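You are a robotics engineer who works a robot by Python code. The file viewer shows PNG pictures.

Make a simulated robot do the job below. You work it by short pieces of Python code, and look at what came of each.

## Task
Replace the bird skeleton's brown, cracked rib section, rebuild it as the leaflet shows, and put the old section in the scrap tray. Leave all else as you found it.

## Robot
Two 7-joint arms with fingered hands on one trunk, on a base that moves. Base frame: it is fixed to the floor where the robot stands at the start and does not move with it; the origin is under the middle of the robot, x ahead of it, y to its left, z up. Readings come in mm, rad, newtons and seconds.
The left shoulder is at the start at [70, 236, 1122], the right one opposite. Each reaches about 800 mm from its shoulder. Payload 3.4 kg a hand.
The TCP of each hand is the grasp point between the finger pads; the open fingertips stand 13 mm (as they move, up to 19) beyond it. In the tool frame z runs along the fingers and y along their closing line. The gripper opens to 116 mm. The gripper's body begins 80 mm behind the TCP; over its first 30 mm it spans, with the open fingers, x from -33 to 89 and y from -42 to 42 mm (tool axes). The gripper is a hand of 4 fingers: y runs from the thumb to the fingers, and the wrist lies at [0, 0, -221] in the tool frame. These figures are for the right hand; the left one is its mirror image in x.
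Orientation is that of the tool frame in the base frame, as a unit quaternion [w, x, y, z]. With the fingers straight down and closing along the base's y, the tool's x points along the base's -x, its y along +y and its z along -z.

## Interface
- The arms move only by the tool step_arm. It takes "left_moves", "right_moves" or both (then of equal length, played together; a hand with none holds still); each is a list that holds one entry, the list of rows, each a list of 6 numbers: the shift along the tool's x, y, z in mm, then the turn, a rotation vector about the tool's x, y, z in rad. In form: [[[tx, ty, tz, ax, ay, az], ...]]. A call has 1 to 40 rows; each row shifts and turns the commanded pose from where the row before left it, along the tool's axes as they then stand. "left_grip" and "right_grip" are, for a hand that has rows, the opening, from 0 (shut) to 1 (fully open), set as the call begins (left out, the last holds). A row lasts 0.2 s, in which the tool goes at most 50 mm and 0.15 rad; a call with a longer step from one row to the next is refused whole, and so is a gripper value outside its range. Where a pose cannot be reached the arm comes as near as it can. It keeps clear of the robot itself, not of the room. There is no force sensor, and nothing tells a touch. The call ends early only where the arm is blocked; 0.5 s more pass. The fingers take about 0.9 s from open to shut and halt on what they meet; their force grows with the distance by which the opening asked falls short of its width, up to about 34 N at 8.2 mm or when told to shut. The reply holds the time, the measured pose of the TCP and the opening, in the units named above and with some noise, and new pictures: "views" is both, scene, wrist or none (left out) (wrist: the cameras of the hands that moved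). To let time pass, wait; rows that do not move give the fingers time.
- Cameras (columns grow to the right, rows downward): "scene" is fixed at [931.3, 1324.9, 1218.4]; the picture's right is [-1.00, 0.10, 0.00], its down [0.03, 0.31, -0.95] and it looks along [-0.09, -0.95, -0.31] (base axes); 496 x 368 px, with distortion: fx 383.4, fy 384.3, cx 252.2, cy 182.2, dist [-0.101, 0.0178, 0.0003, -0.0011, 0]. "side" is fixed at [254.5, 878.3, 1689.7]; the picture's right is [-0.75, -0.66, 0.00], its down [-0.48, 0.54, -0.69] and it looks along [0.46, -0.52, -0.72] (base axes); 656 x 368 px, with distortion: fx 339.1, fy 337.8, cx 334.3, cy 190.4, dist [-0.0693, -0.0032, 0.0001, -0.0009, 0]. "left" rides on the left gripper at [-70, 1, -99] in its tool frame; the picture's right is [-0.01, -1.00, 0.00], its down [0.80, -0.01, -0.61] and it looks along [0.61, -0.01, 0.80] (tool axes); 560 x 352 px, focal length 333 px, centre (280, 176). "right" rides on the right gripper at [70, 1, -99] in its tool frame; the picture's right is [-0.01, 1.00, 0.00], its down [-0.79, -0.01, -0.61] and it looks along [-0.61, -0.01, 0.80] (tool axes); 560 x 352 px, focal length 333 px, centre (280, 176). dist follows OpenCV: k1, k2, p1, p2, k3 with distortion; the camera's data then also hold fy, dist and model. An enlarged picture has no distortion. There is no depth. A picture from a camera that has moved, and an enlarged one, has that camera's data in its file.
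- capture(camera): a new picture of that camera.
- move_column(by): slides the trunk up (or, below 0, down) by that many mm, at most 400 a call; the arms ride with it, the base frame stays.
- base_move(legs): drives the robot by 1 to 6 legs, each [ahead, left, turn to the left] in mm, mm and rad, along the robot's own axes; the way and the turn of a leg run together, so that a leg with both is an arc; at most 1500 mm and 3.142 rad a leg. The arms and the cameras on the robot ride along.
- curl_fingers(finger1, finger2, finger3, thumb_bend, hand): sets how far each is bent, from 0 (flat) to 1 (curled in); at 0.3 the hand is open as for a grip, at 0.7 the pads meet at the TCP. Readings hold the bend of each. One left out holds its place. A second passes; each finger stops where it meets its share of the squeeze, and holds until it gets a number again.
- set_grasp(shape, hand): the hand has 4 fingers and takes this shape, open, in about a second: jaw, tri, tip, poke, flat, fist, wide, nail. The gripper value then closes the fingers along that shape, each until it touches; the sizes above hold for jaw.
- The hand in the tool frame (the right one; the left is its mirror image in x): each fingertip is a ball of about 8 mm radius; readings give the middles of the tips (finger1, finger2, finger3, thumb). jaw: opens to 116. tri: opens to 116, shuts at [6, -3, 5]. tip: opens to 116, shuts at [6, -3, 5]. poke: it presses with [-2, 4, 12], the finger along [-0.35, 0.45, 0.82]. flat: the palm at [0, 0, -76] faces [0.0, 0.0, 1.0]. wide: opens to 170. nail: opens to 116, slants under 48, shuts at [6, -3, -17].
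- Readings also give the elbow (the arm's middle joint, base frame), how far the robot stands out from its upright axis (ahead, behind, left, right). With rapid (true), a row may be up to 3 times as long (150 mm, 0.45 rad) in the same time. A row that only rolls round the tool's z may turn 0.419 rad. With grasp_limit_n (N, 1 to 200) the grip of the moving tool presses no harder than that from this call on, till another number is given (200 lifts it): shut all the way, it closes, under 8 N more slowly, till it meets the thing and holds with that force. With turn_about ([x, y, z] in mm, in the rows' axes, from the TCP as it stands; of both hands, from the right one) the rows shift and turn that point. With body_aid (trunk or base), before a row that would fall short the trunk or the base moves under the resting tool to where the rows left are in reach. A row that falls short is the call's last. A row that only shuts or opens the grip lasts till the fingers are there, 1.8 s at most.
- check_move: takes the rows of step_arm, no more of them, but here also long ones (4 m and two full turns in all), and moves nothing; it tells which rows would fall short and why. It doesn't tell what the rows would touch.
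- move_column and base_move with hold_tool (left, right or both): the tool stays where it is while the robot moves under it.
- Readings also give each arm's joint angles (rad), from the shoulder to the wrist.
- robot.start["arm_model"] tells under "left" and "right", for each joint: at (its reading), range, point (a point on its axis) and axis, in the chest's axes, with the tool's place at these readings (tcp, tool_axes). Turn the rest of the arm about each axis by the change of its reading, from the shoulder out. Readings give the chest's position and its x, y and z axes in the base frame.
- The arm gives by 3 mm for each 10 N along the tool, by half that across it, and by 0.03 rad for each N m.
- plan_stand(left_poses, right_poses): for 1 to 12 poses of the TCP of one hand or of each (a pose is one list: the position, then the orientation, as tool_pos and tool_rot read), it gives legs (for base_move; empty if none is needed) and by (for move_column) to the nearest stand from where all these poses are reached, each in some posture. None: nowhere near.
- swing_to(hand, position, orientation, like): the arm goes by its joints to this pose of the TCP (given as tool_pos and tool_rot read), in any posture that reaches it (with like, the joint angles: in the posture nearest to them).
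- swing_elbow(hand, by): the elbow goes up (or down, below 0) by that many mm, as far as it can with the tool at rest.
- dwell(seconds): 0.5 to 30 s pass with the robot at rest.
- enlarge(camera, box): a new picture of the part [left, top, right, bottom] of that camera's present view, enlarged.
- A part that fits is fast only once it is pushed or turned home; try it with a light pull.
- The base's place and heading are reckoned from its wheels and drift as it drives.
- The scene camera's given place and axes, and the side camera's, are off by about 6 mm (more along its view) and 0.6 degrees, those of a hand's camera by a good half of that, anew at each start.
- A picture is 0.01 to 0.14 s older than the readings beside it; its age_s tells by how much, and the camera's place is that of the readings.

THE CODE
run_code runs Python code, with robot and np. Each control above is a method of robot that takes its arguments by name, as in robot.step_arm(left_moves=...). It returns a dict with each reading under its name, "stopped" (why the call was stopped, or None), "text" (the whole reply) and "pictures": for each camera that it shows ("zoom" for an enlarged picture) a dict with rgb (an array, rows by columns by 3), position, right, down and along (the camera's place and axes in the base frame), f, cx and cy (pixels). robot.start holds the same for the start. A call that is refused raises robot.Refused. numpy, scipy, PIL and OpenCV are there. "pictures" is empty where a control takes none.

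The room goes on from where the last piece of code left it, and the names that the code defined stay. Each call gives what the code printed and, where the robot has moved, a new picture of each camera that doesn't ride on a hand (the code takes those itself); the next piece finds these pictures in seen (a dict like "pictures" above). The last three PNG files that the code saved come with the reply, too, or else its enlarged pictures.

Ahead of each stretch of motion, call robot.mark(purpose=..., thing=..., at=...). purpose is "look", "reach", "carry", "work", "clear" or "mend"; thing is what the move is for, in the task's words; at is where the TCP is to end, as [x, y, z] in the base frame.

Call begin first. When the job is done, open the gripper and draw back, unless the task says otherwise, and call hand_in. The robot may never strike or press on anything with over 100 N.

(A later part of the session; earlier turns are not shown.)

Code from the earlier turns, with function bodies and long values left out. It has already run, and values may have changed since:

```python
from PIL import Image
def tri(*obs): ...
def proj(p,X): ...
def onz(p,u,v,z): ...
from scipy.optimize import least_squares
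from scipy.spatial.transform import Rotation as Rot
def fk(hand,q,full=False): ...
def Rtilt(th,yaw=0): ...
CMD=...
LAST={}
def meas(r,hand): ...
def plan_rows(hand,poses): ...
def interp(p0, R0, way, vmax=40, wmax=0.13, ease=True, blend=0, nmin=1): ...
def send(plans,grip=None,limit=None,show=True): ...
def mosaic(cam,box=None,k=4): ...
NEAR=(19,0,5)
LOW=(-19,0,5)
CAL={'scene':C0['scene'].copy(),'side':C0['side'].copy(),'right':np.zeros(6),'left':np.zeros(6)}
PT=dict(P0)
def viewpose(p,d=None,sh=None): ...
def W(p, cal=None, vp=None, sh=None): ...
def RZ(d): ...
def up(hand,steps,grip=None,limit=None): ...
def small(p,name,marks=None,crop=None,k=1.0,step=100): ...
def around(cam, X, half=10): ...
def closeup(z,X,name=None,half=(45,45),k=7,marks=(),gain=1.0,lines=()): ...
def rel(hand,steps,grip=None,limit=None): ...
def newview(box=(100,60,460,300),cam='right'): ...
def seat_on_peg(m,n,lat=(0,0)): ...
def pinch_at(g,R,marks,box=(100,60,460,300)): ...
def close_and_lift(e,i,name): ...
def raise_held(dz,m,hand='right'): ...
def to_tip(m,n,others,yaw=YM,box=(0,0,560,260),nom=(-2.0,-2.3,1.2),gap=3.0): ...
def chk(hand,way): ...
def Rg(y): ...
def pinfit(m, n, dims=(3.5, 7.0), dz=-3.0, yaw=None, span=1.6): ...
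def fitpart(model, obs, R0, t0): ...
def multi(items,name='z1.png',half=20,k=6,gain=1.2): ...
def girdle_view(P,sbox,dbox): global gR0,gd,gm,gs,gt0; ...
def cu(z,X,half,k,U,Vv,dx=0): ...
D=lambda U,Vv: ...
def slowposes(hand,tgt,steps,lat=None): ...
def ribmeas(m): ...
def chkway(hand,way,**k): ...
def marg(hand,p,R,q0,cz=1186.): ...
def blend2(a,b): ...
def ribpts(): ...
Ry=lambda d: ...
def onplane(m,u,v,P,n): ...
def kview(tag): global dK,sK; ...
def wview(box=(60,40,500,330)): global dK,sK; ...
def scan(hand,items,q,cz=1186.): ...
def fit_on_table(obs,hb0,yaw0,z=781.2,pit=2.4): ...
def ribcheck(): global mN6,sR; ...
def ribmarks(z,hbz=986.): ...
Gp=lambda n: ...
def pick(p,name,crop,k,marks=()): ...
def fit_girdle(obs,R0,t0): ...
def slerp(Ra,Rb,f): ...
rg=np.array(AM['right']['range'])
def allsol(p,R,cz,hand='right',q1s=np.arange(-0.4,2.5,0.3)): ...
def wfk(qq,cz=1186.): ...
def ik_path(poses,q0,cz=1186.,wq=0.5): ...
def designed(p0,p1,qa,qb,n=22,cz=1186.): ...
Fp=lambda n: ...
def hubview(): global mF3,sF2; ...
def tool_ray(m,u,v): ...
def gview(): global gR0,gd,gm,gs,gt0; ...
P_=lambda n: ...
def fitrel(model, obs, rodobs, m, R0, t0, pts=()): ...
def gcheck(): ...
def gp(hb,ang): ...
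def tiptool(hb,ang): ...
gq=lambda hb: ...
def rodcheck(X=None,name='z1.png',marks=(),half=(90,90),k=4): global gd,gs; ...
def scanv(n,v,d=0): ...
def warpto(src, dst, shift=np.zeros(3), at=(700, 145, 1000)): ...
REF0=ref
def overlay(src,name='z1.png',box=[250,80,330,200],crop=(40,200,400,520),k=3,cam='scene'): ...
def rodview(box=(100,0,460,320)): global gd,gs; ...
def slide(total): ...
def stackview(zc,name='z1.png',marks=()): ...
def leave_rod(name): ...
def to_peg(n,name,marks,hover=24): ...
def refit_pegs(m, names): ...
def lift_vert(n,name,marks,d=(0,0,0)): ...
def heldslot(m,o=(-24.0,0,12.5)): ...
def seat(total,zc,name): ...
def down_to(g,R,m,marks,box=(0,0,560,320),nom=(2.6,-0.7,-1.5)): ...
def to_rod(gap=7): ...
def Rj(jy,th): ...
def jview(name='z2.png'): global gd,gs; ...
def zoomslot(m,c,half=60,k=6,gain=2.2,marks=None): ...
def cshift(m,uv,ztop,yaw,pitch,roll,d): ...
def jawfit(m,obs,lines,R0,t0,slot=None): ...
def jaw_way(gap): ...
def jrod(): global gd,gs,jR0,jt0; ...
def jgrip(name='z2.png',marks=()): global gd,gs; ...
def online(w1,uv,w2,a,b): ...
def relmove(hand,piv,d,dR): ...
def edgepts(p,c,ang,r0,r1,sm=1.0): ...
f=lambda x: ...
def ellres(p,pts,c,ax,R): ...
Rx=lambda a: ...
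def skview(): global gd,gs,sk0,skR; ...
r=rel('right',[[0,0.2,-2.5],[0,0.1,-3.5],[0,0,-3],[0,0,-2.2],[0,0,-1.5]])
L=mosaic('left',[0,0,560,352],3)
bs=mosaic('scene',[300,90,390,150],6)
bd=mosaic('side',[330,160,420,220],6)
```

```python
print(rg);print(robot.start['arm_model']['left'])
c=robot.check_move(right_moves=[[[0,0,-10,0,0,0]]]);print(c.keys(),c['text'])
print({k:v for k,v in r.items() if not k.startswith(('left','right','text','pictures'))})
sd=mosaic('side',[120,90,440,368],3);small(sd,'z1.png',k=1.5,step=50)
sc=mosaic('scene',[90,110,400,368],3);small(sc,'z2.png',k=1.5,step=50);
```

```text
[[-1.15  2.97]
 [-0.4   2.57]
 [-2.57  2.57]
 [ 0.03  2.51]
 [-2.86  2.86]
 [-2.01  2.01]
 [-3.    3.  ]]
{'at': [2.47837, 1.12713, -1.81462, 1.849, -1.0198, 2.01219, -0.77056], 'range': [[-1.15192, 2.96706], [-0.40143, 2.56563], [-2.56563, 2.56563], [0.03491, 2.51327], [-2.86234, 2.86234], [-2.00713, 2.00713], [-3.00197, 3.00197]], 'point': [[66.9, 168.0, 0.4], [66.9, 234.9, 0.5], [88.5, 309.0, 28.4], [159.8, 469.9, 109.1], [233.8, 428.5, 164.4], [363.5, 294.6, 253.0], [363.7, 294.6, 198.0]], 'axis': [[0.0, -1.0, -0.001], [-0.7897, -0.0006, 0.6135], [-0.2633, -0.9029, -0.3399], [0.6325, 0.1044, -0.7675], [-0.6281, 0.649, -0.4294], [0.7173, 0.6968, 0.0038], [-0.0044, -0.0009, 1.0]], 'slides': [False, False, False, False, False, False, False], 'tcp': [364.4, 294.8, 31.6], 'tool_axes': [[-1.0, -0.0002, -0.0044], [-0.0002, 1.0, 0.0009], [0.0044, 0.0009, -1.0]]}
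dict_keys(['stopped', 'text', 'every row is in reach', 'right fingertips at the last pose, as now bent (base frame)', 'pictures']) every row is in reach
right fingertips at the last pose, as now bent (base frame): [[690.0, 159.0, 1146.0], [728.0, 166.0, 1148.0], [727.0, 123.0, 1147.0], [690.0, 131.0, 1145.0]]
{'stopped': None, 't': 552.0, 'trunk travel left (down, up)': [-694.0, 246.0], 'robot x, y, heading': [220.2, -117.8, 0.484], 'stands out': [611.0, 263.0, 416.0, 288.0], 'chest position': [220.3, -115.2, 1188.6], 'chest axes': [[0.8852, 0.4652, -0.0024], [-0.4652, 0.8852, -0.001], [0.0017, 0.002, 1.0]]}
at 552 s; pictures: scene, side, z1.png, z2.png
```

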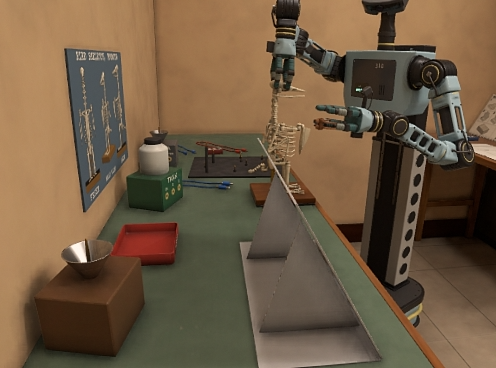

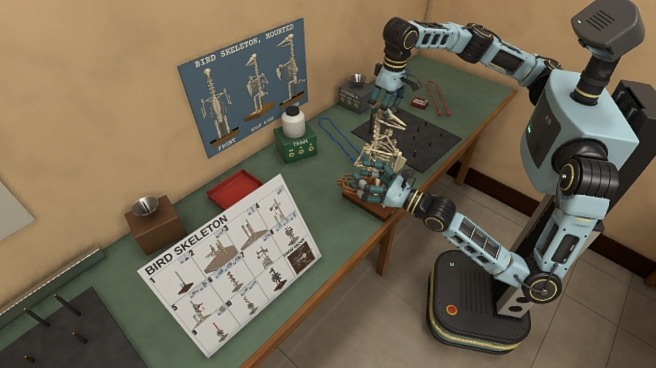

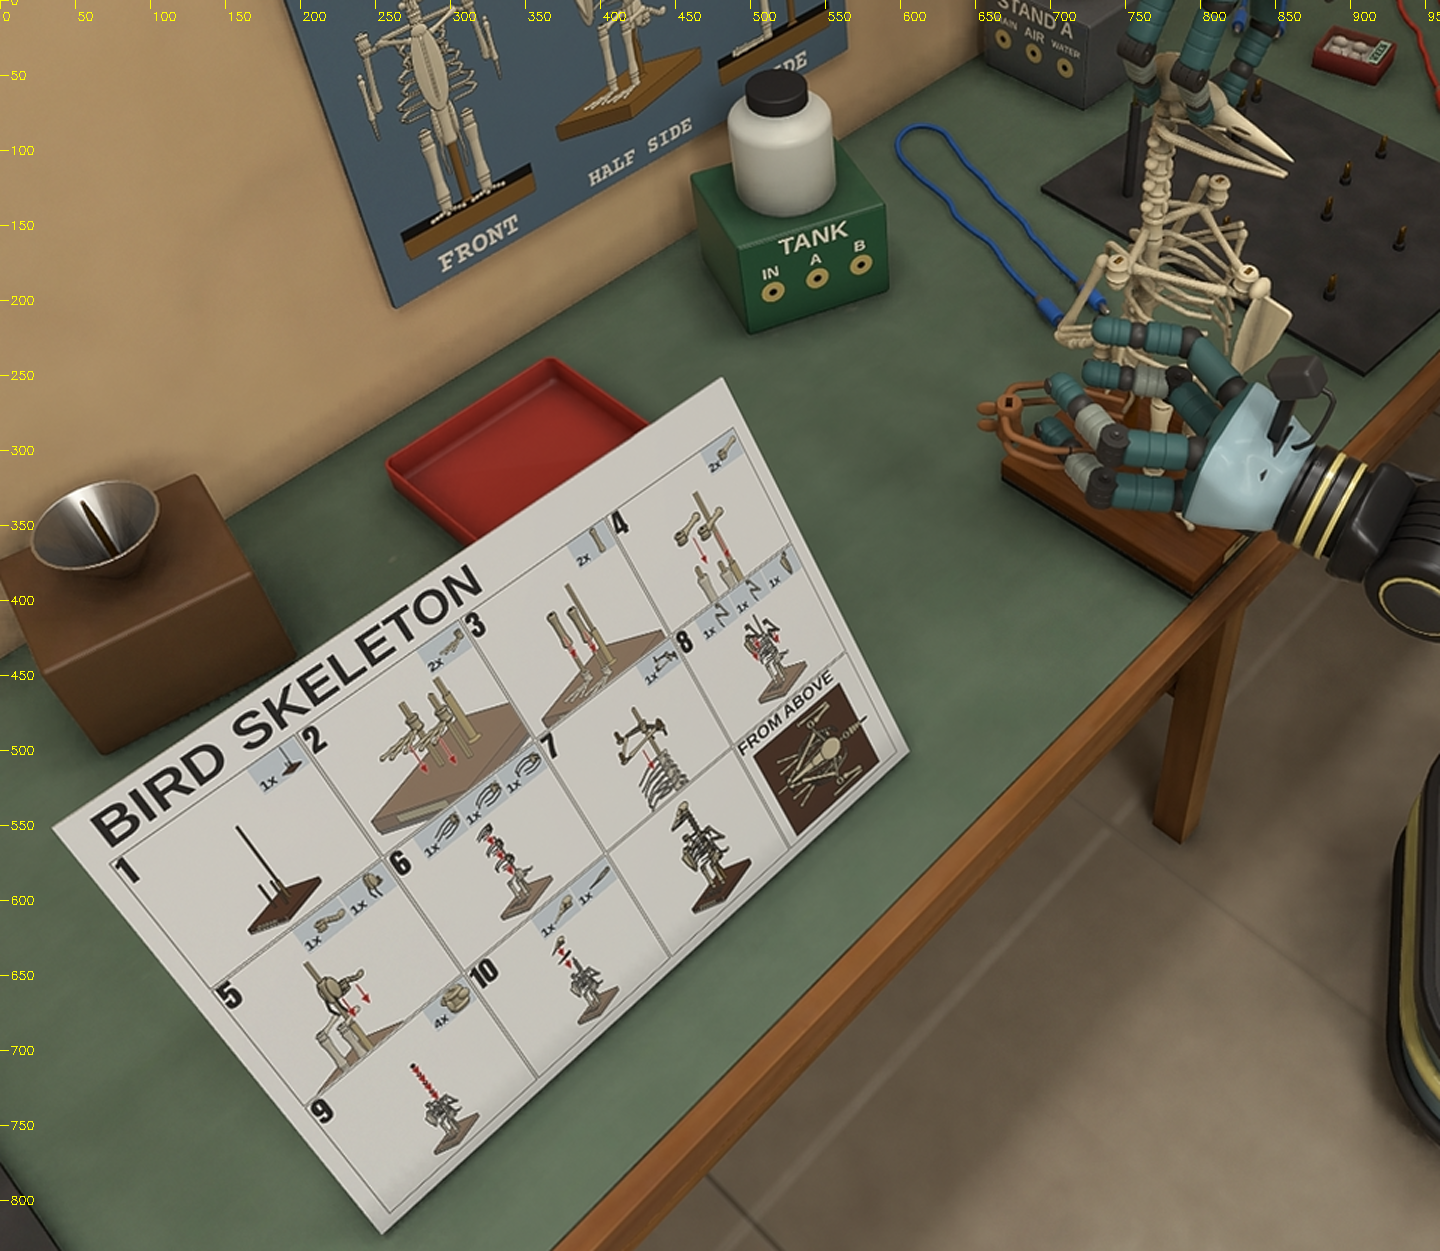

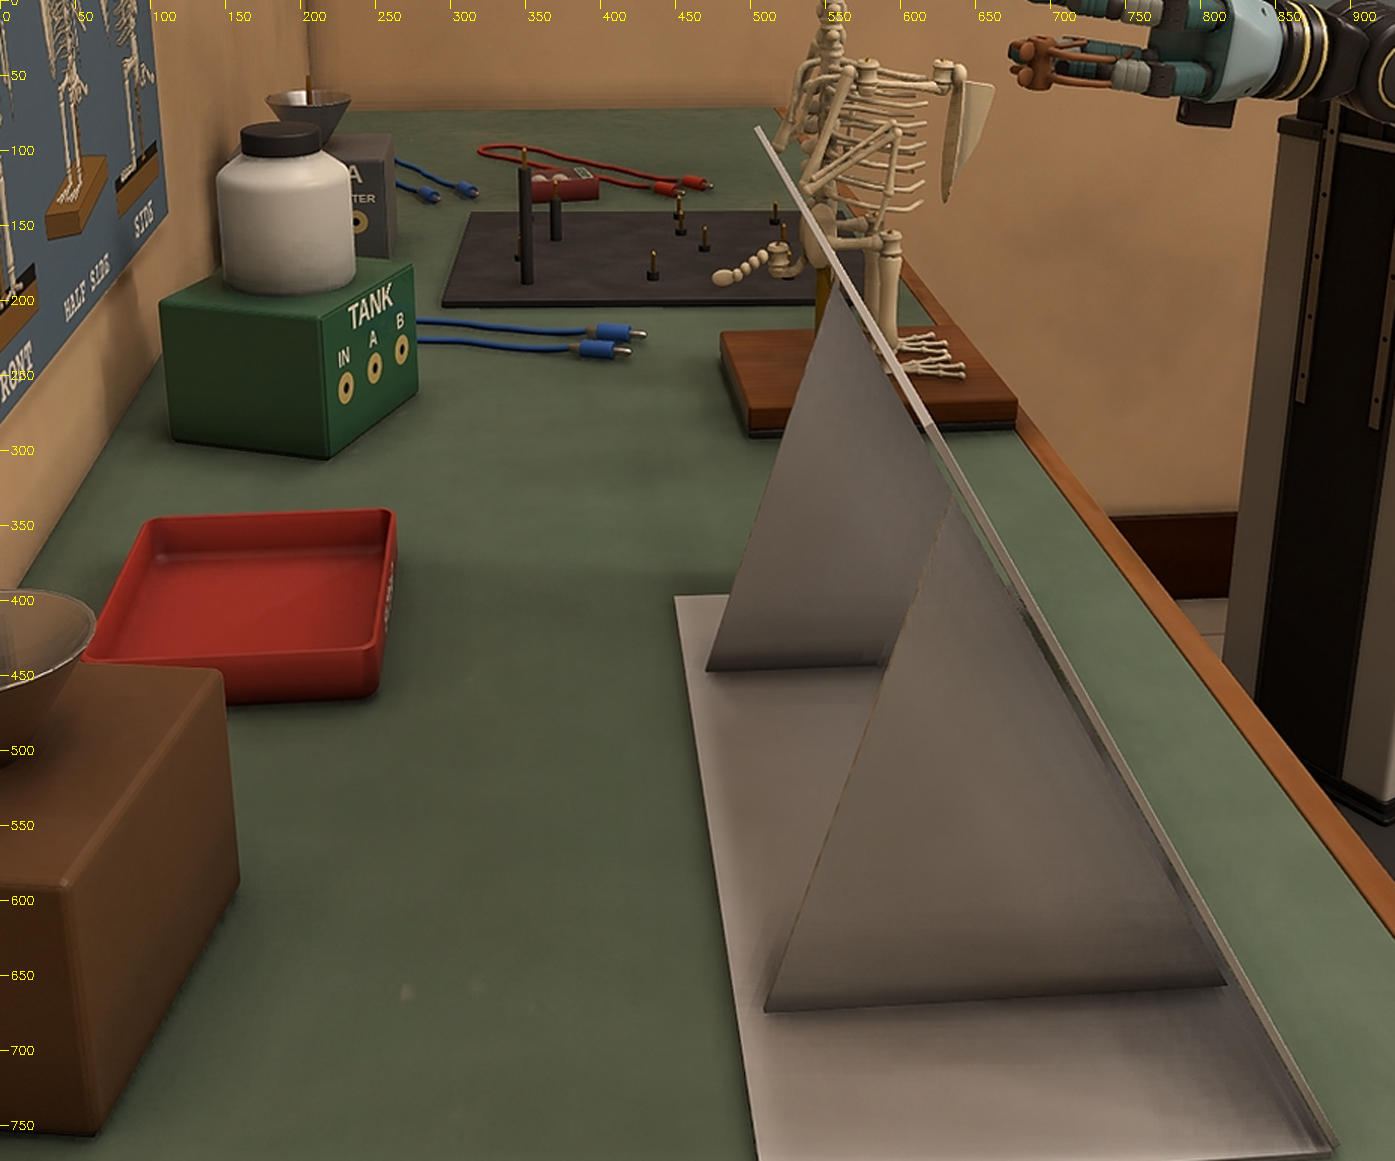

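```python
ws,wd=W(sc),W(sd)
LF={'TR':tri((ws,505,85.5),(wd,481.5,252))[0],'TL':tri((ws,619,283),(wd,35,552))[0],'BR':onz(wd,606,501,785),'BL':onz(wd,254.5,822,785),'back':onz(ws,450,397,785)}
print({k:v.round() for k,v in LF.items()})
print('tray',tri((ws,99,346),(wd,368,238)),tri((ws,56,441),(wd,257,309)),onz(ws,262,340,806),onz(ws,252,433,806))
print('tank',tri((ws,214,213),(wd,491,167)),tri((ws,276,176),(wd,591,135)),tri((ws,187,89),(wd,518,57)))
print('stand',onz(ws,677,286,783),onz(ws,500,291,783),onz(ws,480,222,803))
# the brown section
wbs,wbd=W(bs),W(bd)
tpL,tRL=meas(r,'left')
top=tri((wbs,130,170.3),(wbd,86,116.5));print('hub top',top,(tRL.T@(top[0]-tpL)).round(1))
print('spine up',tri((wbs,89,177),(wbd,42,124)),'spine low',tri((wbs,86,213),(wbd,43,146)))
print('crack',tri((wbs,229,199),(wbd,167,181)))
print(proj(wbs,top[0]+[0,0,-30]),proj(wbd,top[0]+[0,0,-30]))
print(CAL['left'],tRL.round(3),tpL)
```

```text
{'TR': array([ 823.,  463., 1042.]), 'TL': array([ 834.,  883., 1042.]), 'BR': array([672., 467., 785.]), 'BL': array([683., 886., 785.]), 'back': array([864., 470., 785.])}
tray (array([1156.9,  386.3,  804.9]), array([0.6, 0.6])) (array([1156. ,  552.5,  805.3]), array([0.3, 0.3])) [1020.15  387.8   806.  ] [1017.25  556.08  806.  ]
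tank (array([1071.3,  241.5,  876.9]), array([0.1, 0.1])) (array([1019.5,  111.4,  877.3]), array([1.2, 1.2])) (array([1101.1,  152.1,  980.9]), array([0.7, 0.7]))
stand [604.19 234.6  783.  ] [790.31 232.35 783.  ] [791.13  63.67 803.  ]
hub top (array([ 653.9,  391.4, 1077.7]), array([0.4, 0.4])) [ 2.1 35.2 28.4]
spine up (array([ 671.5,  401.5, 1073.9]), array([3.1, 3.1])) spine low (array([ 671.7,  400.3, 1059.1]), array([2.8, 2.8]))
crack (array([ 610. ,  389.7, 1065.6]), array([1., 1.]))
[124.37 241.22] [ 84.69 166.09]
[ 1.57  0.8   4.14  0.   -0.   -0.  ] [[ 0.12 -0.18  0.98]
 [ 0.02  0.98  0.18]
 [-0.99 -0.    0.12]] [ 632.3  351.6 1076.6]
at 552 s; pictures: none, as the robot has not moved
```

```python
from scipy.spatial import cKDTree
def seg(a,b,n=12): return np.linspace(a,b,n)
def quad(a,b,c,d,n=25): return np.array([(1-s)*((1-t)*np.array(a)+t*np.array(b))+s*((1-t)*np.array(d)+t*np.array(c)) for s in np.linspace(0,1,n) for t in np.linspace(0,1,n)])
def box(x0,x1,y0,y1,z0,z1,n=8): return np.array([[x,y,z] for x in np.linspace(x0,x1,n) for y in np.linspace(y0,y1,n) for z in np.linspace(z0,z1,n)])
OB={'leaflet':np.vstack([quad(LF['TR'],LF['TL'],LF['BL'],LF['BR']),quad([780,560,985],[780,560,985],[850,560,785],[690,560,785],12),quad([790,790,985],[790,790,985],[860,790,785],[695,790,785],12)]),
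'skel':np.vstack([box(700,745,126,164,1115,1162,5),box(626,700,132,158,1105,1145,5),box(715,740,133,157,1030,1110,5),box(700,775,72,218,940,1042),box(612,660,133,158,925,1030,5),box(655,740,112,180,800,1025),box(740,800,135,155,860,900,3),box(604,791,62,235,785,803)]),
'tank':np.vstack([box(1020,1180,90,245,785,878),box(1050,1150,100,205,878,985)]),'pegs':np.array([PT[n] for n in 'JHGICDEFK'])}
KD={k:cKDTree(v) for k,v in OB.items()}
def armpts(hand,q,base,cz):
    Rb=RZ(np.degrees(base[2]));o=np.array([base[0],base[1],cz]);p,R,P=fk(hand,q,True);P=P@Rb.T+o;p=Rb@p+o;R=Rb@R;sg=1 if hand=='right' else -1
    C=[(x,70) for x in seg(P[0],P[1],3)]+[(x,58) for x in seg(P[1],P[3])]+[(x,52) for x in seg(P[3],P[5])]+[(x,52) for x in seg(P[5],p-R[:,2]*110,6)]
    C+=[(p+R@[a,b,c],13) for a in(-19,19) for b,c in((55,-75),(62,-40),(45,0),(-55,-75),(-62,-40),(-45,0))]+[(p+R@[sg*72,0,-105],24)]
    return np.array([c[0] for c in C]),np.array([c[1] for c in C]),P
def clearance(hand,q,base,cz):
    X,rr,P=armpts(hand,q,base,cz);out={k:int((t.query(X)[0]-rr).min()) for k,t in KD.items()}
    ov=X[:,0]>584-rr;out['table']=int((X[ov,2]-rr[ov]).min()-783) if ov.any() else 999
    return out,P[3].round()
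def ikp(hand,poses,q0,base,cz,wq=0.5):
    Rb=RZ(np.degrees(base[2]));o=np.array([base[0],base[1],cz]);out=[];qq=np.array(q0,float)
    for pp,RR_ in poses:
        pc=Rb.T@(pp-o);Rc=Rb.T@RR_;qp=qq.copy()
        s=least_squares(lambda x:(lambda pr:np.r_[pr[0]-pc,200*Rot.from_matrix(pr[1]@Rc.T).as_rotvec(),wq*(x-qp),0.3*np.exp(-np.minimum(x-rg[:,0],rg[:,1]-x)/0.15)])(fk(hand,x)),np.clip(qq,rg[:,0]+.01,rg[:,1]-.01),bounds=(rg[:,0],rg[:,1]))
        qq=s.x;out.append((qq.copy(),np.linalg.norm(s.fun[:6])))
    return out
def Rl(az,el,roll):
    # left tool: pointing along azimuth az, raised by el, rolled about its own z
    return RZ(az)@Rtilt(90+el)@Rot.from_euler('z',roll,degrees=True).as_matrix()
B0=(220,-115,0.4845)
print(Rl(0,0,90).round(2))
qL=np.array(r['left_joint angles']);pL,RL=CMD['left']
wayL=[(np.array([545,330,1050.]),Rl(-15,5,15)),(np.array([510,150,980.]),Rl(-55,0,60)),(np.array([560,-20,905.]),Rl(-45,0,90)),(np.array([665,-100,880.]),Rl(-30,0,90))]
psL=interp(pL,RL,wayL,blend=40);print(len(psL));chk('left',psL)
for (q,e),pp in list(zip(ikp('left',psL,qL,B0,1188),psL))[::2]: print(pp[0].round(),q.round(2),round(e,1),clearance('left',q,B0,1188))
```

```text
[[-0.  0.  1.]
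 [ 1.  0.  0.]
 [-0.  1. -0.]]
22
left hand would fall short: row 20, 21, 22 (row 20: joint 5, 7 at its end (1 is at the shoulder); short by 15.0 mm and 0.035 rad; another posture of the arm reaches the last pose; with body_aid the robot looks for a place from which the rows are in reach)
[ 625.  348. 1072.] [-0.04  0.56 -0.06  2.09 -2.45  0.25 -1.68] 0.0 ({'leaflet': 180, 'skel': 96, 'tank': 415, 'pegs': 476, 'table': 250}, array([121., 262., 956.]))
[ 582.  338. 1060.] [-0.19  1.14 -0.13  2.1  -2.34 -0.18 -1.49] 0.0 ({'leaflet': 207, 'skel': 125, 'tank': 455, 'pegs': 484, 'table': 238}, array([  60.,  345., 1067.]))
[ 546.  319. 1046.] [-0.39  1.45 -0.1   2.06 -2.43 -0.53 -1.4 ] 0.0 ({'leaflet': 233, 'skel': 128, 'tank': 489, 'pegs': 479, 'table': 999}, array([  55.,  370., 1144.]))
[ 535.  277. 1029.] [-0.16  1.39 -0.37  2.02 -2.7  -0.64 -1.41] 0.0 ({'leaflet': 254, 'skel': 111, 'tank': 482, 'pegs': 445, 'table': 999}, array([  61.,  369., 1127.]))
[ 526.  233. 1012.] [ 0.25  1.39 -0.84  1.99 -2.82 -0.74 -1.53] 0.0 ({'leaflet': 282, 'skel': 97, 'tank': 477, 'pegs': 411, 'table': 999}, array([  79.,  376., 1125.]))
[518. 189. 995.] [ 0.88  1.36 -1.51  1.98 -2.86 -0.79 -1.71] 0.0 ({'leaflet': 307, 'skel': 76, 'tank': 479, 'pegs': 379, 'table': 999}, array([ 107.,  387., 1136.]))
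[515. 140. 975.] [ 1.37  1.23 -2.08  2.   -2.79 -0.77 -1.98] 0.0 ({'leaflet': 316, 'skel': 53, 'tank': 477, 'pegs': 340, 'table': 999}, array([ 150.,  396., 1153.]))
[532.  75. 947.] [ 1.14  1.09 -1.94  2.06 -2.54 -0.55 -2.53] 0.0 ({'leaflet': 341, 'skel': 55, 'tank': 462, 'pegs': 272, 'table': 999}, array([ 181.,  389., 1116.]))
[553.   7. 917.] [ 0.62  0.88 -1.49  2.01 -2.6  -0.31 -2.89] 0.0 ({'leaflet': 373, 'skel': 74, 'tank': 449, 'pegs': 203, 'table': 999}, array([ 182.,  349., 1031.]))
[596. -48. 896.] [ 0.29  0.56 -1.2   1.87 -2.83 -0.12 -2.98] 0.0 ({'leaflet': 408, 'skel': 67, 'tank': 416, 'pegs': 133, 'table': 38}, array([185., 271., 956.]))
[652. -90. 883.] [ 0.28  0.28 -1.15  1.63 -2.86 -0.06 -3.  ] 16.8 ({'leaflet': 422, 'skel': 69, 'tank': 377, 'pegs': 63, 'table': 25}, array([224., 210., 933.]))
at 552 s; pictures: scene, side
```

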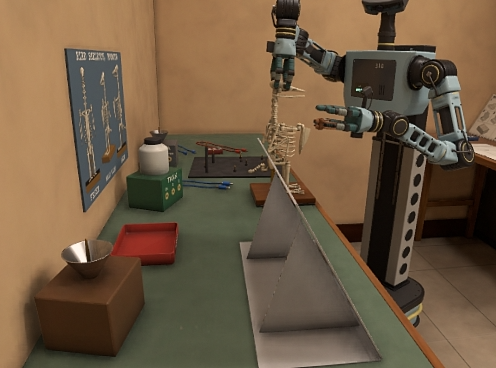

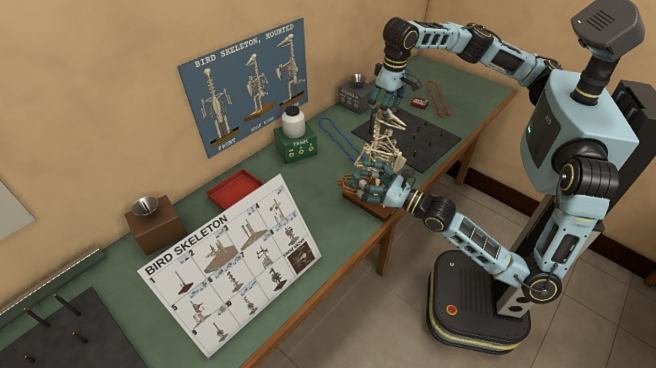

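```python
HL=np.array([17,35,28.4])
def Rr_(az,el,up):
    z=RZ(az)@np.array([np.cos(np.radians(el)),0,np.sin(np.radians(el))]);y=np.array([0,0,up*1.0]);y-=z*(y@z);y/=np.linalg.norm(y);return np.c_[np.cross(y,z),y,z]
Hh=np.array([690,-135,945.]);RLh=Rl(-40,0,0);pLh=Hh-RLh@HL
wayL=[(np.array([545,335,1055.]),Rl(-12,5,0)),(np.array([495,150,1010.]),Rl(-50,0,0)),(np.array([545,-40,970.]),Rl(-45,0,0)),(pLh,RLh)]
psL=interp(pL,RL,wayL,blend=40);print(len(psL),pLh);chk('left',psL)
for (q,e),pp in list(zip(ikp('left',psL,qL,B0,1188),psL))[1::2]: print(pp[0].round(),q.round(2),round(e,1),clearance('left',q,B0,1188))
pR,RR=CMD['right'];qR=np.array(r['right_joint angles'])
for upv,off in((1,NEAR),(-1,LOW)):
    Rh=Rr_(72,0,upv);pre=Hh-Rh@np.array(off)-Rh[:,2]*55
    rv=Rot.from_matrix(RR.T@Rh).as_rotvec();print('up',upv,'turn',np.degrees(np.linalg.norm(rv)))
    Rm=lambda f:RR@Rot.from_rotvec(f*rv).as_matrix()
    wayR=[(pR+[0,0,45],RR),(np.array([715,20,1180.]),Rm(0.1)),(np.array([725,-170,1060.]),Rm(0.6)),(pre,Rh),(pre+Rh[:,2]*55,Rh)]
    psR=interp(pR,RR,wayR,blend=30);print(len(psR));chk('right',psR)
    for (q,e),pp in list(zip(ikp('right',psR,qR,B0,1188),psR))[1::3]: print(pp[0].round(),q.round(2),round(e,1),clearance('right',q,B0,1188))
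```

```text
19 [ 645.75 -143.56  962.  ]
every row is in reach
[ 597.  344. 1067.] [-0.14  0.9  -0.08  2.12 -2.27  0.05 -1.56] 0.0 ({'leaflet': 196, 'skel': 115, 'tank': 443, 'pegs': 483, 'table': 251}, array([  75.,  314., 1014.]))
[ 547.  323. 1053.] [-0.55  1.41  0.09  2.11 -2.35 -0.43 -1.18] 0.0 ({'leaflet': 230, 'skel': 128, 'tank': 488, 'pegs': 484, 'table': 999}, array([  46.,  365., 1138.]))
[ 525.  260. 1037.] [-0.73  1.54  0.17  2.14 -2.53 -0.6  -1.03] 0.0 ({'leaflet': 267, 'skel': 111, 'tank': 483, 'pegs': 442, 'table': 999}, array([  59.,  375., 1167.]))
[ 506.  192. 1020.] [-0.92  1.8   0.23  2.16 -2.44 -0.76 -1.14] 0.0 ({'leaflet': 301, 'skel': 88, 'tank': 486, 'pegs': 403, 'table': 999}, array([ 110.,  392., 1208.]))
[ 503.  122. 1004.] [-1.08  2.11  0.28  2.21 -2.17 -0.84 -1.41] 0.0 ({'leaflet': 343, 'skel': 62, 'tank': 481, 'pegs': 357, 'table': 999}, array([ 188.,  395., 1234.]))
[521.  50. 989.] [-1.15  2.57  0.29  2.29 -1.58 -1.04 -1.85] 5.6 ({'leaflet': 385, 'skel': 60, 'tank': 463, 'pegs': 297, 'table': 999}, array([ 302.,  354., 1259.]))
[542. -21. 974.] [-1.15  2.57  0.5   2.38 -1.3  -0.78 -2.01] 48.5 ({'leaflet': 425, 'skel': 72, 'tank': 458, 'pegs': 266, 'table': 999}, array([ 306.,  351., 1263.]))
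[585. -81. 967.] [-1.15  2.57  0.7   2.38 -1.04 -0.58 -2.13] 97.8 ({'leaflet': 439, 'skel': 78, 'tank': 444, 'pegs': 253, 'table': 206}, array([ 309.,  348., 1267.]))
[ 634. -131.  963.] [-1.15  2.57  0.84  2.34 -0.84 -0.45 -2.22] 149.8 ({'leaflet': 443, 'skel': 71, 'tank': 432, 'pegs': 254, 'table': 225}, array([ 310.,  346., 1270.]))
up 1 turn 88.8717897390423
18
right hand would fall short: row 16, 17, 18 (row 16: joint 3, 5 at its end (1 is at the shoulder); short by 15.0 mm and 0.087 rad; another posture of the arm reaches the last pose; with body_aid the robot looks for a place from which the rows are in reach)
[ 709.  133. 1180.] [ 2.   -0.03 -1.58  0.74  1.84 -1.81 -0.29] 0.0 ({'leaflet': 319, 'skel': 12, 'tank': 363, 'pegs': 398, 'table': 381}, array([ 592., -146., 1302.]))
[ 715.   22. 1176.] [ 2.03  0.58 -1.55  1.51  1.89 -1.66 -0.09] 0.0 ({'leaflet': 418, 'skel': 50, 'tank': 362, 'pegs': 338, 'table': 370}, array([ 642., -303., 1297.]))
[ 720.  -74. 1121.] [ 1.89  1.27 -1.53  2.1   1.81 -1.24 -0.14] 0.0 ({'leaflet': 505, 'skel': 133, 'tank': 362, 'pegs': 264, 'table': 298}, array([ 598., -470., 1223.]))
[ 723. -163. 1060.] [ 1.81  1.89 -1.77  2.29  2.02 -0.79 -0.71] 0.0 ({'leaflet': 596, 'skel': 199, 'tank': 392, 'pegs': 202, 'table': 226}, array([ 466., -557., 1169.]))
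[ 703. -187.  990.] [ 2.08  2.23 -2.41  2.22  2.41 -0.64 -1.5 ] 0.0 ({'leaflet': 631, 'skel': 230, 'tank': 411, 'pegs': 128, 'table': 142}, array([ 388., -552., 1094.]))
[ 701. -162.  945.] [ 2.02  2.14 -2.57  2.17  2.86 -0.55 -1.99] 36.6 ({'leaflet': 624, 'skel': 224, 'tank': 404, 'pegs': 106, 'table': 112}, array([ 402., -556., 1107.]))
up -1 turn 165.03826899160262
27
right hand would fall short: row 12, 13, 14, 15, 16, 17, 18, 19, 20, 21, 22, 23, 24, 25 (row 12: joint 4 at its end (1 is at the shoulder); short by 8.0 mm and 0.052 rad; another posture of the arm reaches the last pose; with body_aid the robot looks for a place from which the rows are in reach)
[ 709.  132. 1181.] [ 2.01 -0.03 -1.59  0.74  1.84 -1.82 -0.3 ] 0.0 ({'leaflet': 319, 'skel': 12, 'tank': 363, 'pegs': 398, 'table': 381}, array([ 591., -145., 1303.]))
[ 715.   23. 1178.] [ 2.12  0.47 -1.65  1.52  1.79 -1.72 -0.27] 0.0 ({'leaflet': 414, 'skel': 45, 'tank': 369, 'pegs': 346, 'table': 375}, array([ 630., -279., 1320.]))
[ 718.  -32. 1147.] [ 2.17  0.75 -1.73  2.01  1.54 -1.61 -0.37] 0.0 ({'leaflet': 459, 'skel': 87, 'tank': 371, 'pegs': 311, 'table': 334}, array([ 629., -354., 1308.]))
[ 720.  -84. 1115.] [ 2.18  1.06 -1.84  2.43  1.17 -1.5  -0.53] 0.0 ({'leaflet': 506, 'skel': 116, 'tank': 378, 'pegs': 270, 'table': 291}, array([ 613., -431., 1271.]))
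[ 723. -135. 1082.] [ 0.39 -0.33  0.11  2.51 -0.28 -1.94 -2.62] 44.4 ({'leaflet': 541, 'skel': 145, 'tank': 360, 'pegs': 229, 'table': 258}, array([ 460., -159.,  959.]))
[ 721. -173. 1048.] [-0.26  0.01  0.6   2.51  0.97 -1.22 -3.  ] 46.6 ({'leaflet': 607, 'skel': 210, 'tank': 391, 'pegs': 170, 'table': 192}, array([ 356., -332.,  918.]))
[ 709. -182. 1009.] [-1.15  0.78  0.61  2.51  1.16 -0.05 -3.  ] 4.3 ({'leaflet': 617, 'skel': 219, 'tank': 411, 'pegs': 141, 'table': 153}, array([ 346., -548., 1092.]))
[ 697. -192.  970.] [-0.98  0.65  0.51  2.23 -0.57  0.55 -1.66] 0.0 ({'leaflet': 637, 'skel': 241, 'tank': 415, 'pegs': 113, 'table': 111}, array([ 331., -524., 1050.]))
[ 701. -163.  945.] [-0.74  0.68  0.34  2.04 -0.64  0.74 -1.82] 0.0 ({'leaflet': 611, 'skel': 216, 'tank': 384, 'pegs': 80, 'table': 86}, array([ 369., -508., 1017.]))
at 552 s; pictures: scene, side
```

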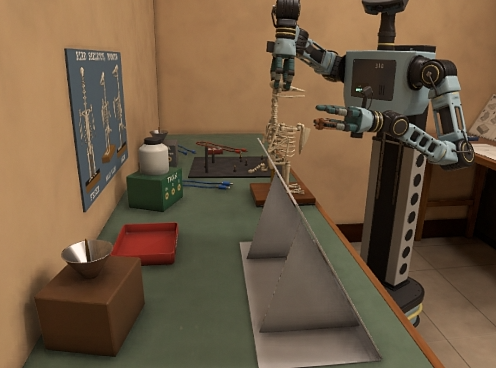

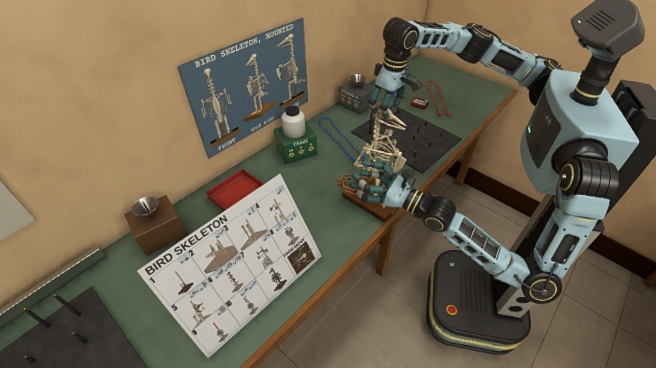

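```python
def rightfor(RLh,phi,s=1):
    a=np.radians(phi);z=-RLh[:,2]*np.cos(a)+RLh[:,1]*np.sin(a);x=s*(-RLh[:,2]*np.sin(a)-RLh[:,1]*np.cos(a));return np.c_[x,np.cross(z,x),z]
def ok(hand,ps):
    t=robot.check_move(**{hand+'_moves':[plan_rows(hand,ps)]})['text'];return 'ok' if 'every row is in reach' in t else t.split('\n')[0][28:110]
def slerp(Ra,Rb,f): return Ra@Rot.from_rotvec(f*Rot.from_matrix(Ra.T@Rb).as_rotvec()).as_matrix()
for Hh in (np.array([690,-125,900.]),):
  for az in (-25,-40):
    for roll in (-50,-70,-90):
        RLh=Rl(az,0,roll);pLh=Hh-RLh@HL
        wayL=[(np.array([545,335,1050.]),Rl(-12,3,0)),(np.array([500,150,1000.]),Rl(-45,0,0)),(np.array([545,-40,960.]),Rl(az-8,0,roll*0.45)),(pLh,RLh)]
        psL=interp(pL,RL,wayL,blend=40)
        Rh=rightfor(RLh,68);pre=Hh-Rh@np.array(NEAR)-Rh[:,2]*55
        wayR=[(pR+[0,0,45],RR),(np.array([722,20,1180.]),slerp(RR,Rh,0.15)),(np.array([745,-165,1070.]),slerp(RR,Rh,0.8)),(pre,Rh),(pre+Rh[:,2]*55,Rh)]
        psR=interp(pR,RR,wayR,blend=30);q,e=ikp('right',psR,qR,B0,1188)[-1]
        print(az,roll,'L',ok('left',psL),'| R',ok('right',psR),Rh[:,2].round(2),q.round(2),round(e,1))
```

```text
-25 -50 L row 17 (row 17: the arm would meet the robot's body; short by 9.0 mm and 0.035 rad | R ok [-0.09  0.7  -0.71] [ 1.5   1.49 -1.93  1.99  2.15 -0.68 -0.74] 0.0
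-25 -70 L row 18 (row 18: the arm would meet the robot's body; short by 25.0 mm and 0.122 ra | R ok [-0.21  0.45 -0.87] [ 1.58  1.31 -1.88  1.91  1.94 -1.   -0.31] 0.0
-25 -90 L row 19 (row 19: the arm would meet the robot's body; short by 19.0 mm and 0.105 ra | R ok [-0.34  0.16 -0.93] [ 1.68  1.05 -1.97  1.72  1.98 -1.29 -0.12] 0.0
-40 -50 L ok | R ok [ 0.1   0.7  -0.71] [ 1.56  1.59 -2.02  2.16  1.8  -0.49 -0.27] 0.0
-40 -70 L ok | R ok [-0.08  0.48 -0.87] [ 1.61  1.41 -1.93  2.04  1.8  -0.88  0.02] 0.0
-40 -90 L ok | R ok [-0.29  0.24 -0.93] [ 1.68  1.15 -1.97  1.81  1.94 -1.2   0.13] 0.0
at 552 s; pictures: scene, side
```

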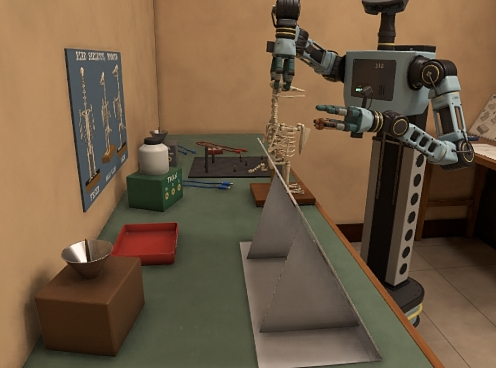

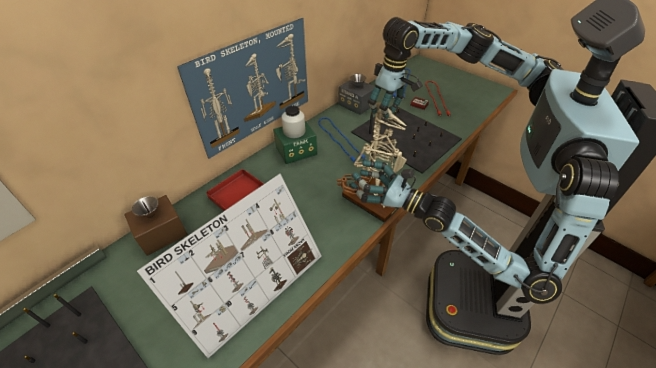

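```python
robot.mark(purpose='clear',thing='skull',at=[708,144,1190])
r=up('right',[0.5,1.5,3,8,16,16],grip=0.42)
print(r['right_fingertips'])
now=overlay(REF0,'z1.png',box=[250,70,330,200],crop=(90,40,440,560),k=2.6)
```

```text
right t 554.5 n 6 stop None pos [ 708.5  145.1 1182.9] dpos [ 0.6  0.7 -3.8] drot(deg) [-0.1  -0.55 -0.47] gap 49.0 q [ 2.01 -0.11 -1.56  0.62  1.81 -1.84 -0.32] chest z 1186.8
[[18.8, 32.0, 3.7], [-19.5, 32.9, 5.0], [-18.3, -33.2, 4.9], [19.0, -33.4, 4.5]]
at 555 s; pictures: scene, side, z1.png
```

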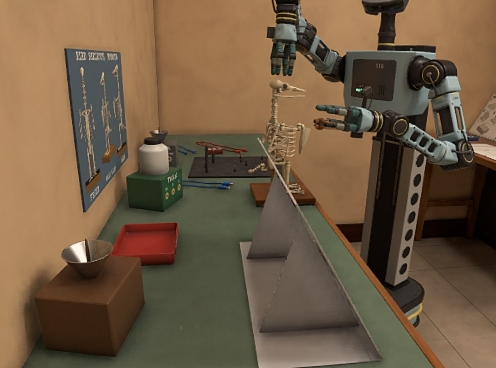

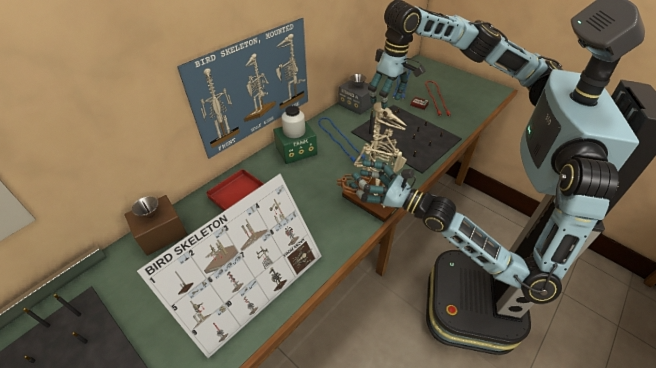

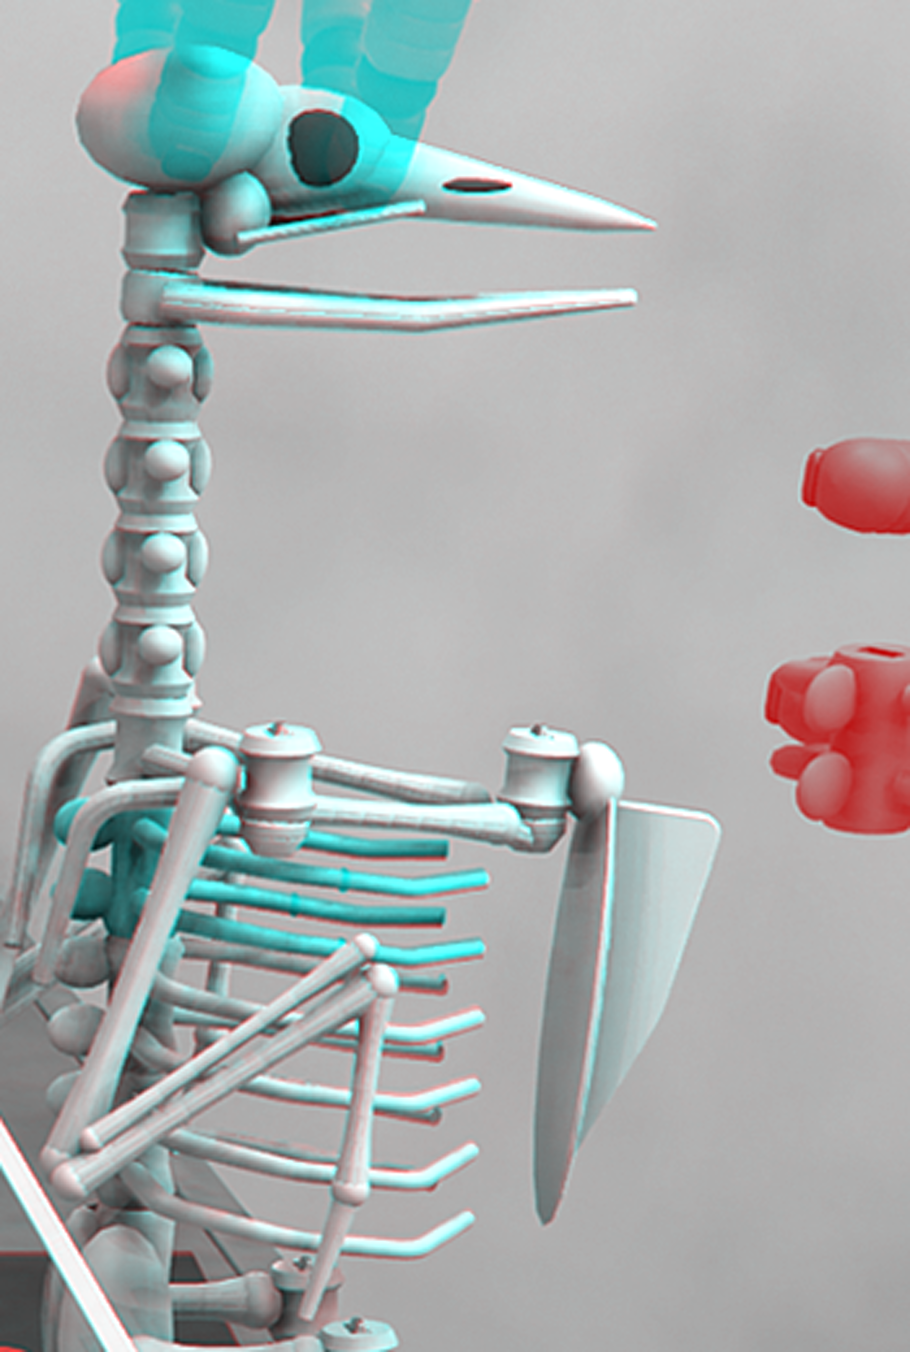

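```python
def handpts(hand,p,R,op=25):
    sg=1 if hand=='right' else -1
    C=[(x,50) for x in seg(p-R[:,2]*260,p-R[:,2]*115,6)]
    C+=[(p+R@[a,s*b,c],11) for a in(-19,19) for s in(-1,1) for b,c in((40,-85),(50,-62),(op+32,-40),(op+16,-18),(op+3,5))]+[(p+R@[sg*72,0,-105],24)]
    if hand=='left': C+=[(p+R@[17,b,c],16) for b,c in((35,28),(45,42),(55,5),(10,10),(0,-20))]
    return np.array([c[0] for c in C]),np.array([c[1] for c in C])
def hclear(hand,p,R):
    X,rr=handpts(hand,p,R);out={k:int((t.query(X)[0]-rr).min()) for k,t in KD.items() if k!='tank'};out['z']=int((X[:,2]-rr).min());return out
Hh=np.array([690,-130,895.]);AZ,RO=-42,-60
RLh=Rl(AZ,0,RO);pLh=Hh-RLh@HL
pL,RL=CMD['left'];pR,RR=CMD['right']
wayL=[(np.array([540,335,1050.]),Rl(-12,3,0)),(np.array([488,150,1000.]),Rl(-47,0,0)),(np.array([545,-40,955.]),Rl(AZ-8,0,RO*0.45)),(pLh,RLh)]
psL=interp(pL,RL,wayL,blend=40)
Rh=rightfor(RLh,66);pre=Hh-Rh@np.array(NEAR)-Rh[:,2]*50
wayR=[(pR+[3,-30,4],RR),(np.array([725,10,1175.]),slerp(RR,Rh,0.15)),(np.array([745,-175,1060.]),slerp(RR,Rh,0.8)),(pre,Rh)]
psR=interp(pR,RR,wayR,blend=30,nmin=len(psL));print(len(psL),len(psR),ok('left',psL),ok('right',psR))
for a,b in zip(psL,psR):
    XL,r1=handpts('left',*a);XR,r2=handpts('right',*b)
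    print(a[0].round(),hclear('left',*a),b[0].round(),hclear('right',*b)['skel'],'gap',int((np.linalg.norm(XL[:,None]-XR[None],axis=2)-r1[:,None]-r2[None]).min()))
XL,r1=handpts('left',pLh,RLh);XR,r2=handpts('right',pre+Rh[:,2]*50,Rh);D=np.linalg.norm(XL[:-5,None]-XR[None],axis=2)-r1[:-5,None]-r2[None];print('at grasp',D.min(),np.unravel_index(D.argmin(),D.shape))
c=robot.check_move(left_moves=[plan_rows('left',psL)],right_moves=[plan_rows('right',psR)]);print(c['text'])
```

```text
20 20 ok ok
[ 622.  348. 1071.] {'leaflet': 147, 'skel': 112, 'pegs': 484, 'z': 992} [ 709.  133. 1188.] 12 gap 167
[ 596.  344. 1065.] {'leaflet': 163, 'skel': 126, 'pegs': 489, 'z': 990} [ 712.  111. 1188.] 11 gap 201
[ 567.  338. 1057.] {'leaflet': 183, 'skel': 144, 'pegs': 498, 'z': 988} [ 715.   85. 1186.] 13 gap 236
[ 543.  323. 1048.] {'leaflet': 203, 'skel': 142, 'pegs': 496, 'z': 985} [ 718.   59. 1182.] 30 gap 262
[ 529.  295. 1039.] {'leaflet': 226, 'skel': 128, 'pegs': 475, 'z': 978} [ 722.   33. 1178.] 53 gap 275
[ 519.  260. 1030.] {'leaflet': 253, 'skel': 112, 'pegs': 448, 'z': 971} [ 725.    9. 1171.] 72 gap 280
[ 509.  225. 1020.] {'leaflet': 280, 'skel': 76, 'pegs': 423, 'z': 964} [ 728.  -15. 1160.] 90 gap 280
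[ 499.  189. 1011.] {'leaflet': 308, 'skel': 49, 'pegs': 388, 'z': 957} [ 730.  -37. 1146.] 108 gap 271
[ 494.  154. 1001.] {'leaflet': 332, 'skel': 40, 'pegs': 352, 'z': 951} [ 732.  -59. 1132.] 125 gap 261
[498. 119. 993.] {'leaflet': 352, 'skel': 40, 'pegs': 316, 'z': 942} [ 735.  -81. 1118.] 135 gap 252
[508.  83. 984.] {'leaflet': 373, 'skel': 49, 'pegs': 278, 'z': 934} [ 737. -104. 1104.] 148 gap 241
[519.  48. 976.] {'leaflet': 385, 'skel': 61, 'pegs': 241, 'z': 926} [ 740. -126. 1091.] 164 gap 230
[529.  13. 967.] {'leaflet': 394, 'skel': 71, 'pegs': 206, 'z': 917} [ 742. -148. 1077.] 182 gap 219
[541. -21. 959.] {'leaflet': 401, 'skel': 87, 'pegs': 173, 'z': 905} [ 742. -165. 1060.] 197 gap 197
[559. -46. 953.] {'leaflet': 406, 'skel': 96, 'pegs': 144, 'z': 894} [ 738. -174. 1039.] 203 gap 168
[583. -63. 948.] {'leaflet': 408, 'skel': 87, 'pegs': 118, 'z': 885} [ 731. -174. 1015.] 204 gap 131
[609. -78. 944.] {'leaflet': 411, 'skel': 84, 'pegs': 94, 'z': 877} [ 723. -174.  990.] 203 gap 96
[634. -93. 940.] {'leaflet': 415, 'skel': 84, 'pegs': 73, 'z': 870} [ 715. -173.  965.] 203 gap 63
[ 656. -106.  936.] {'leaflet': 421, 'skel': 78, 'pegs': 61, 'z': 864} [ 709. -173.  943.] 203 gap 37
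[ 667. -113.  934.] {'leaflet': 424, 'skel': 73, 'pegs': 57, 'z': 861} [ 705. -172.  932.] 203 gap 25
at grasp 3.701361831622787 (np.int64(15), np.int64(25))
every row is in reach
left fingertips at the last pose, as now bent (base frame): [[688.0, -97.0, 922.0], [666.0, -121.0, 903.0], [648.0, -142.0, 951.0], [670.0, -117.0, 969.0]]
right fingertips at the last pose, as now bent (base frame): [[709.0, -141.0, 950.0], [741.0, -157.0, 937.0], [702.0, -200.0, 904.0], [671.0, -182.0, 917.0]]
at 555 s; pictures: scene, side
```

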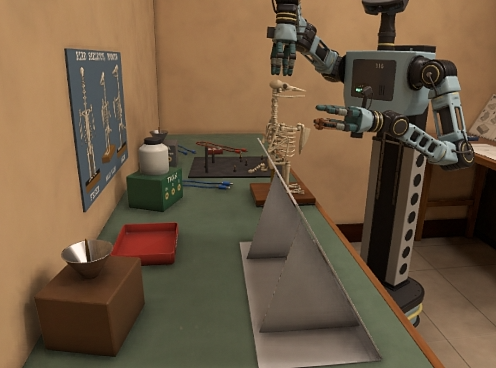

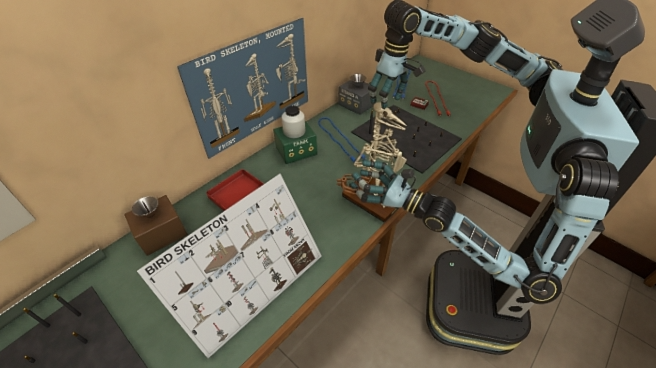

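```python
wayR=[(pR+[1,-18,12],RR),(np.array([718,60,1196.]),RR),(np.array([727,-10,1170.]),slerp(RR,Rh,0.2)),(np.array([745,-175,1060.]),slerp(RR,Rh,0.8)),(pre,Rh)]
psR=interp(pR,RR,wayR,blend=15,nmin=len(psL));print(len(psR),ok('right',psR),[hclear('right',*b)['skel'] for b in psR[:6]])
assert ok('right',psR)=='ok'
robot.mark(purpose='reach',thing='brown, cracked rib section',at=(pre+Rh[:,2]*50).round().tolist())
r=send({'left':psL,'right':psR},{'right':0.38})
mr=newview((60,0,500,352));ml=mosaic('left',[60,0,500,352],4);ml['view']='L2'
tpR,tRR=viewpose(mr);tpL,tRL=viewpose(ml)
hubs=[tpL+tRL@(HL+[a,0,0]) for a in(-15,0,15)]
small(mr,'z1.png',marks=[proj(W(mr),P) for P in hubs+[tpR+tRR@NEAR]],k=0.7)
small(ml,'z2.png',marks=[proj(W(ml),P) for P in hubs+[tpR+tRR@np.array(t) for t in r['right_fingertips']]],k=0.7)
gs=around('scene',Hh);gd=around('side',Hh)
Image.fromarray(np.hstack([closeup(z,Hh,None,half=(90,90),k=4,gain=1.3,marks=hubs) for z in(gs,gd)])).save('z3.png')
```

```text
20 ok [17, 21, 21, 35, 54, 73]
left t 560.5 n 20 stop None pos [ 665.5 -116.   933.8] dpos [-1.5 -2.9 -0. ] drot(deg) [-0.    0.01  0.06] gap 38.2 q [-0.08 -0.13 -0.65  1.71 -1.94  0.61 -1.83] chest z 1187.4
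right t 560.5 n 20 stop None pos [ 706.1 -172.   930.8] dpos [ 0.8  0.4 -1. ] drot(deg) [-0.08 -0.83 -0.37] gap 43.1 q [ 1.46  1.68 -1.74  2.18  1.87 -0.8  -0.18] chest z 1187.4
at 561 s; pictures: scene, side, z1.png, z2.png, z3.png
```

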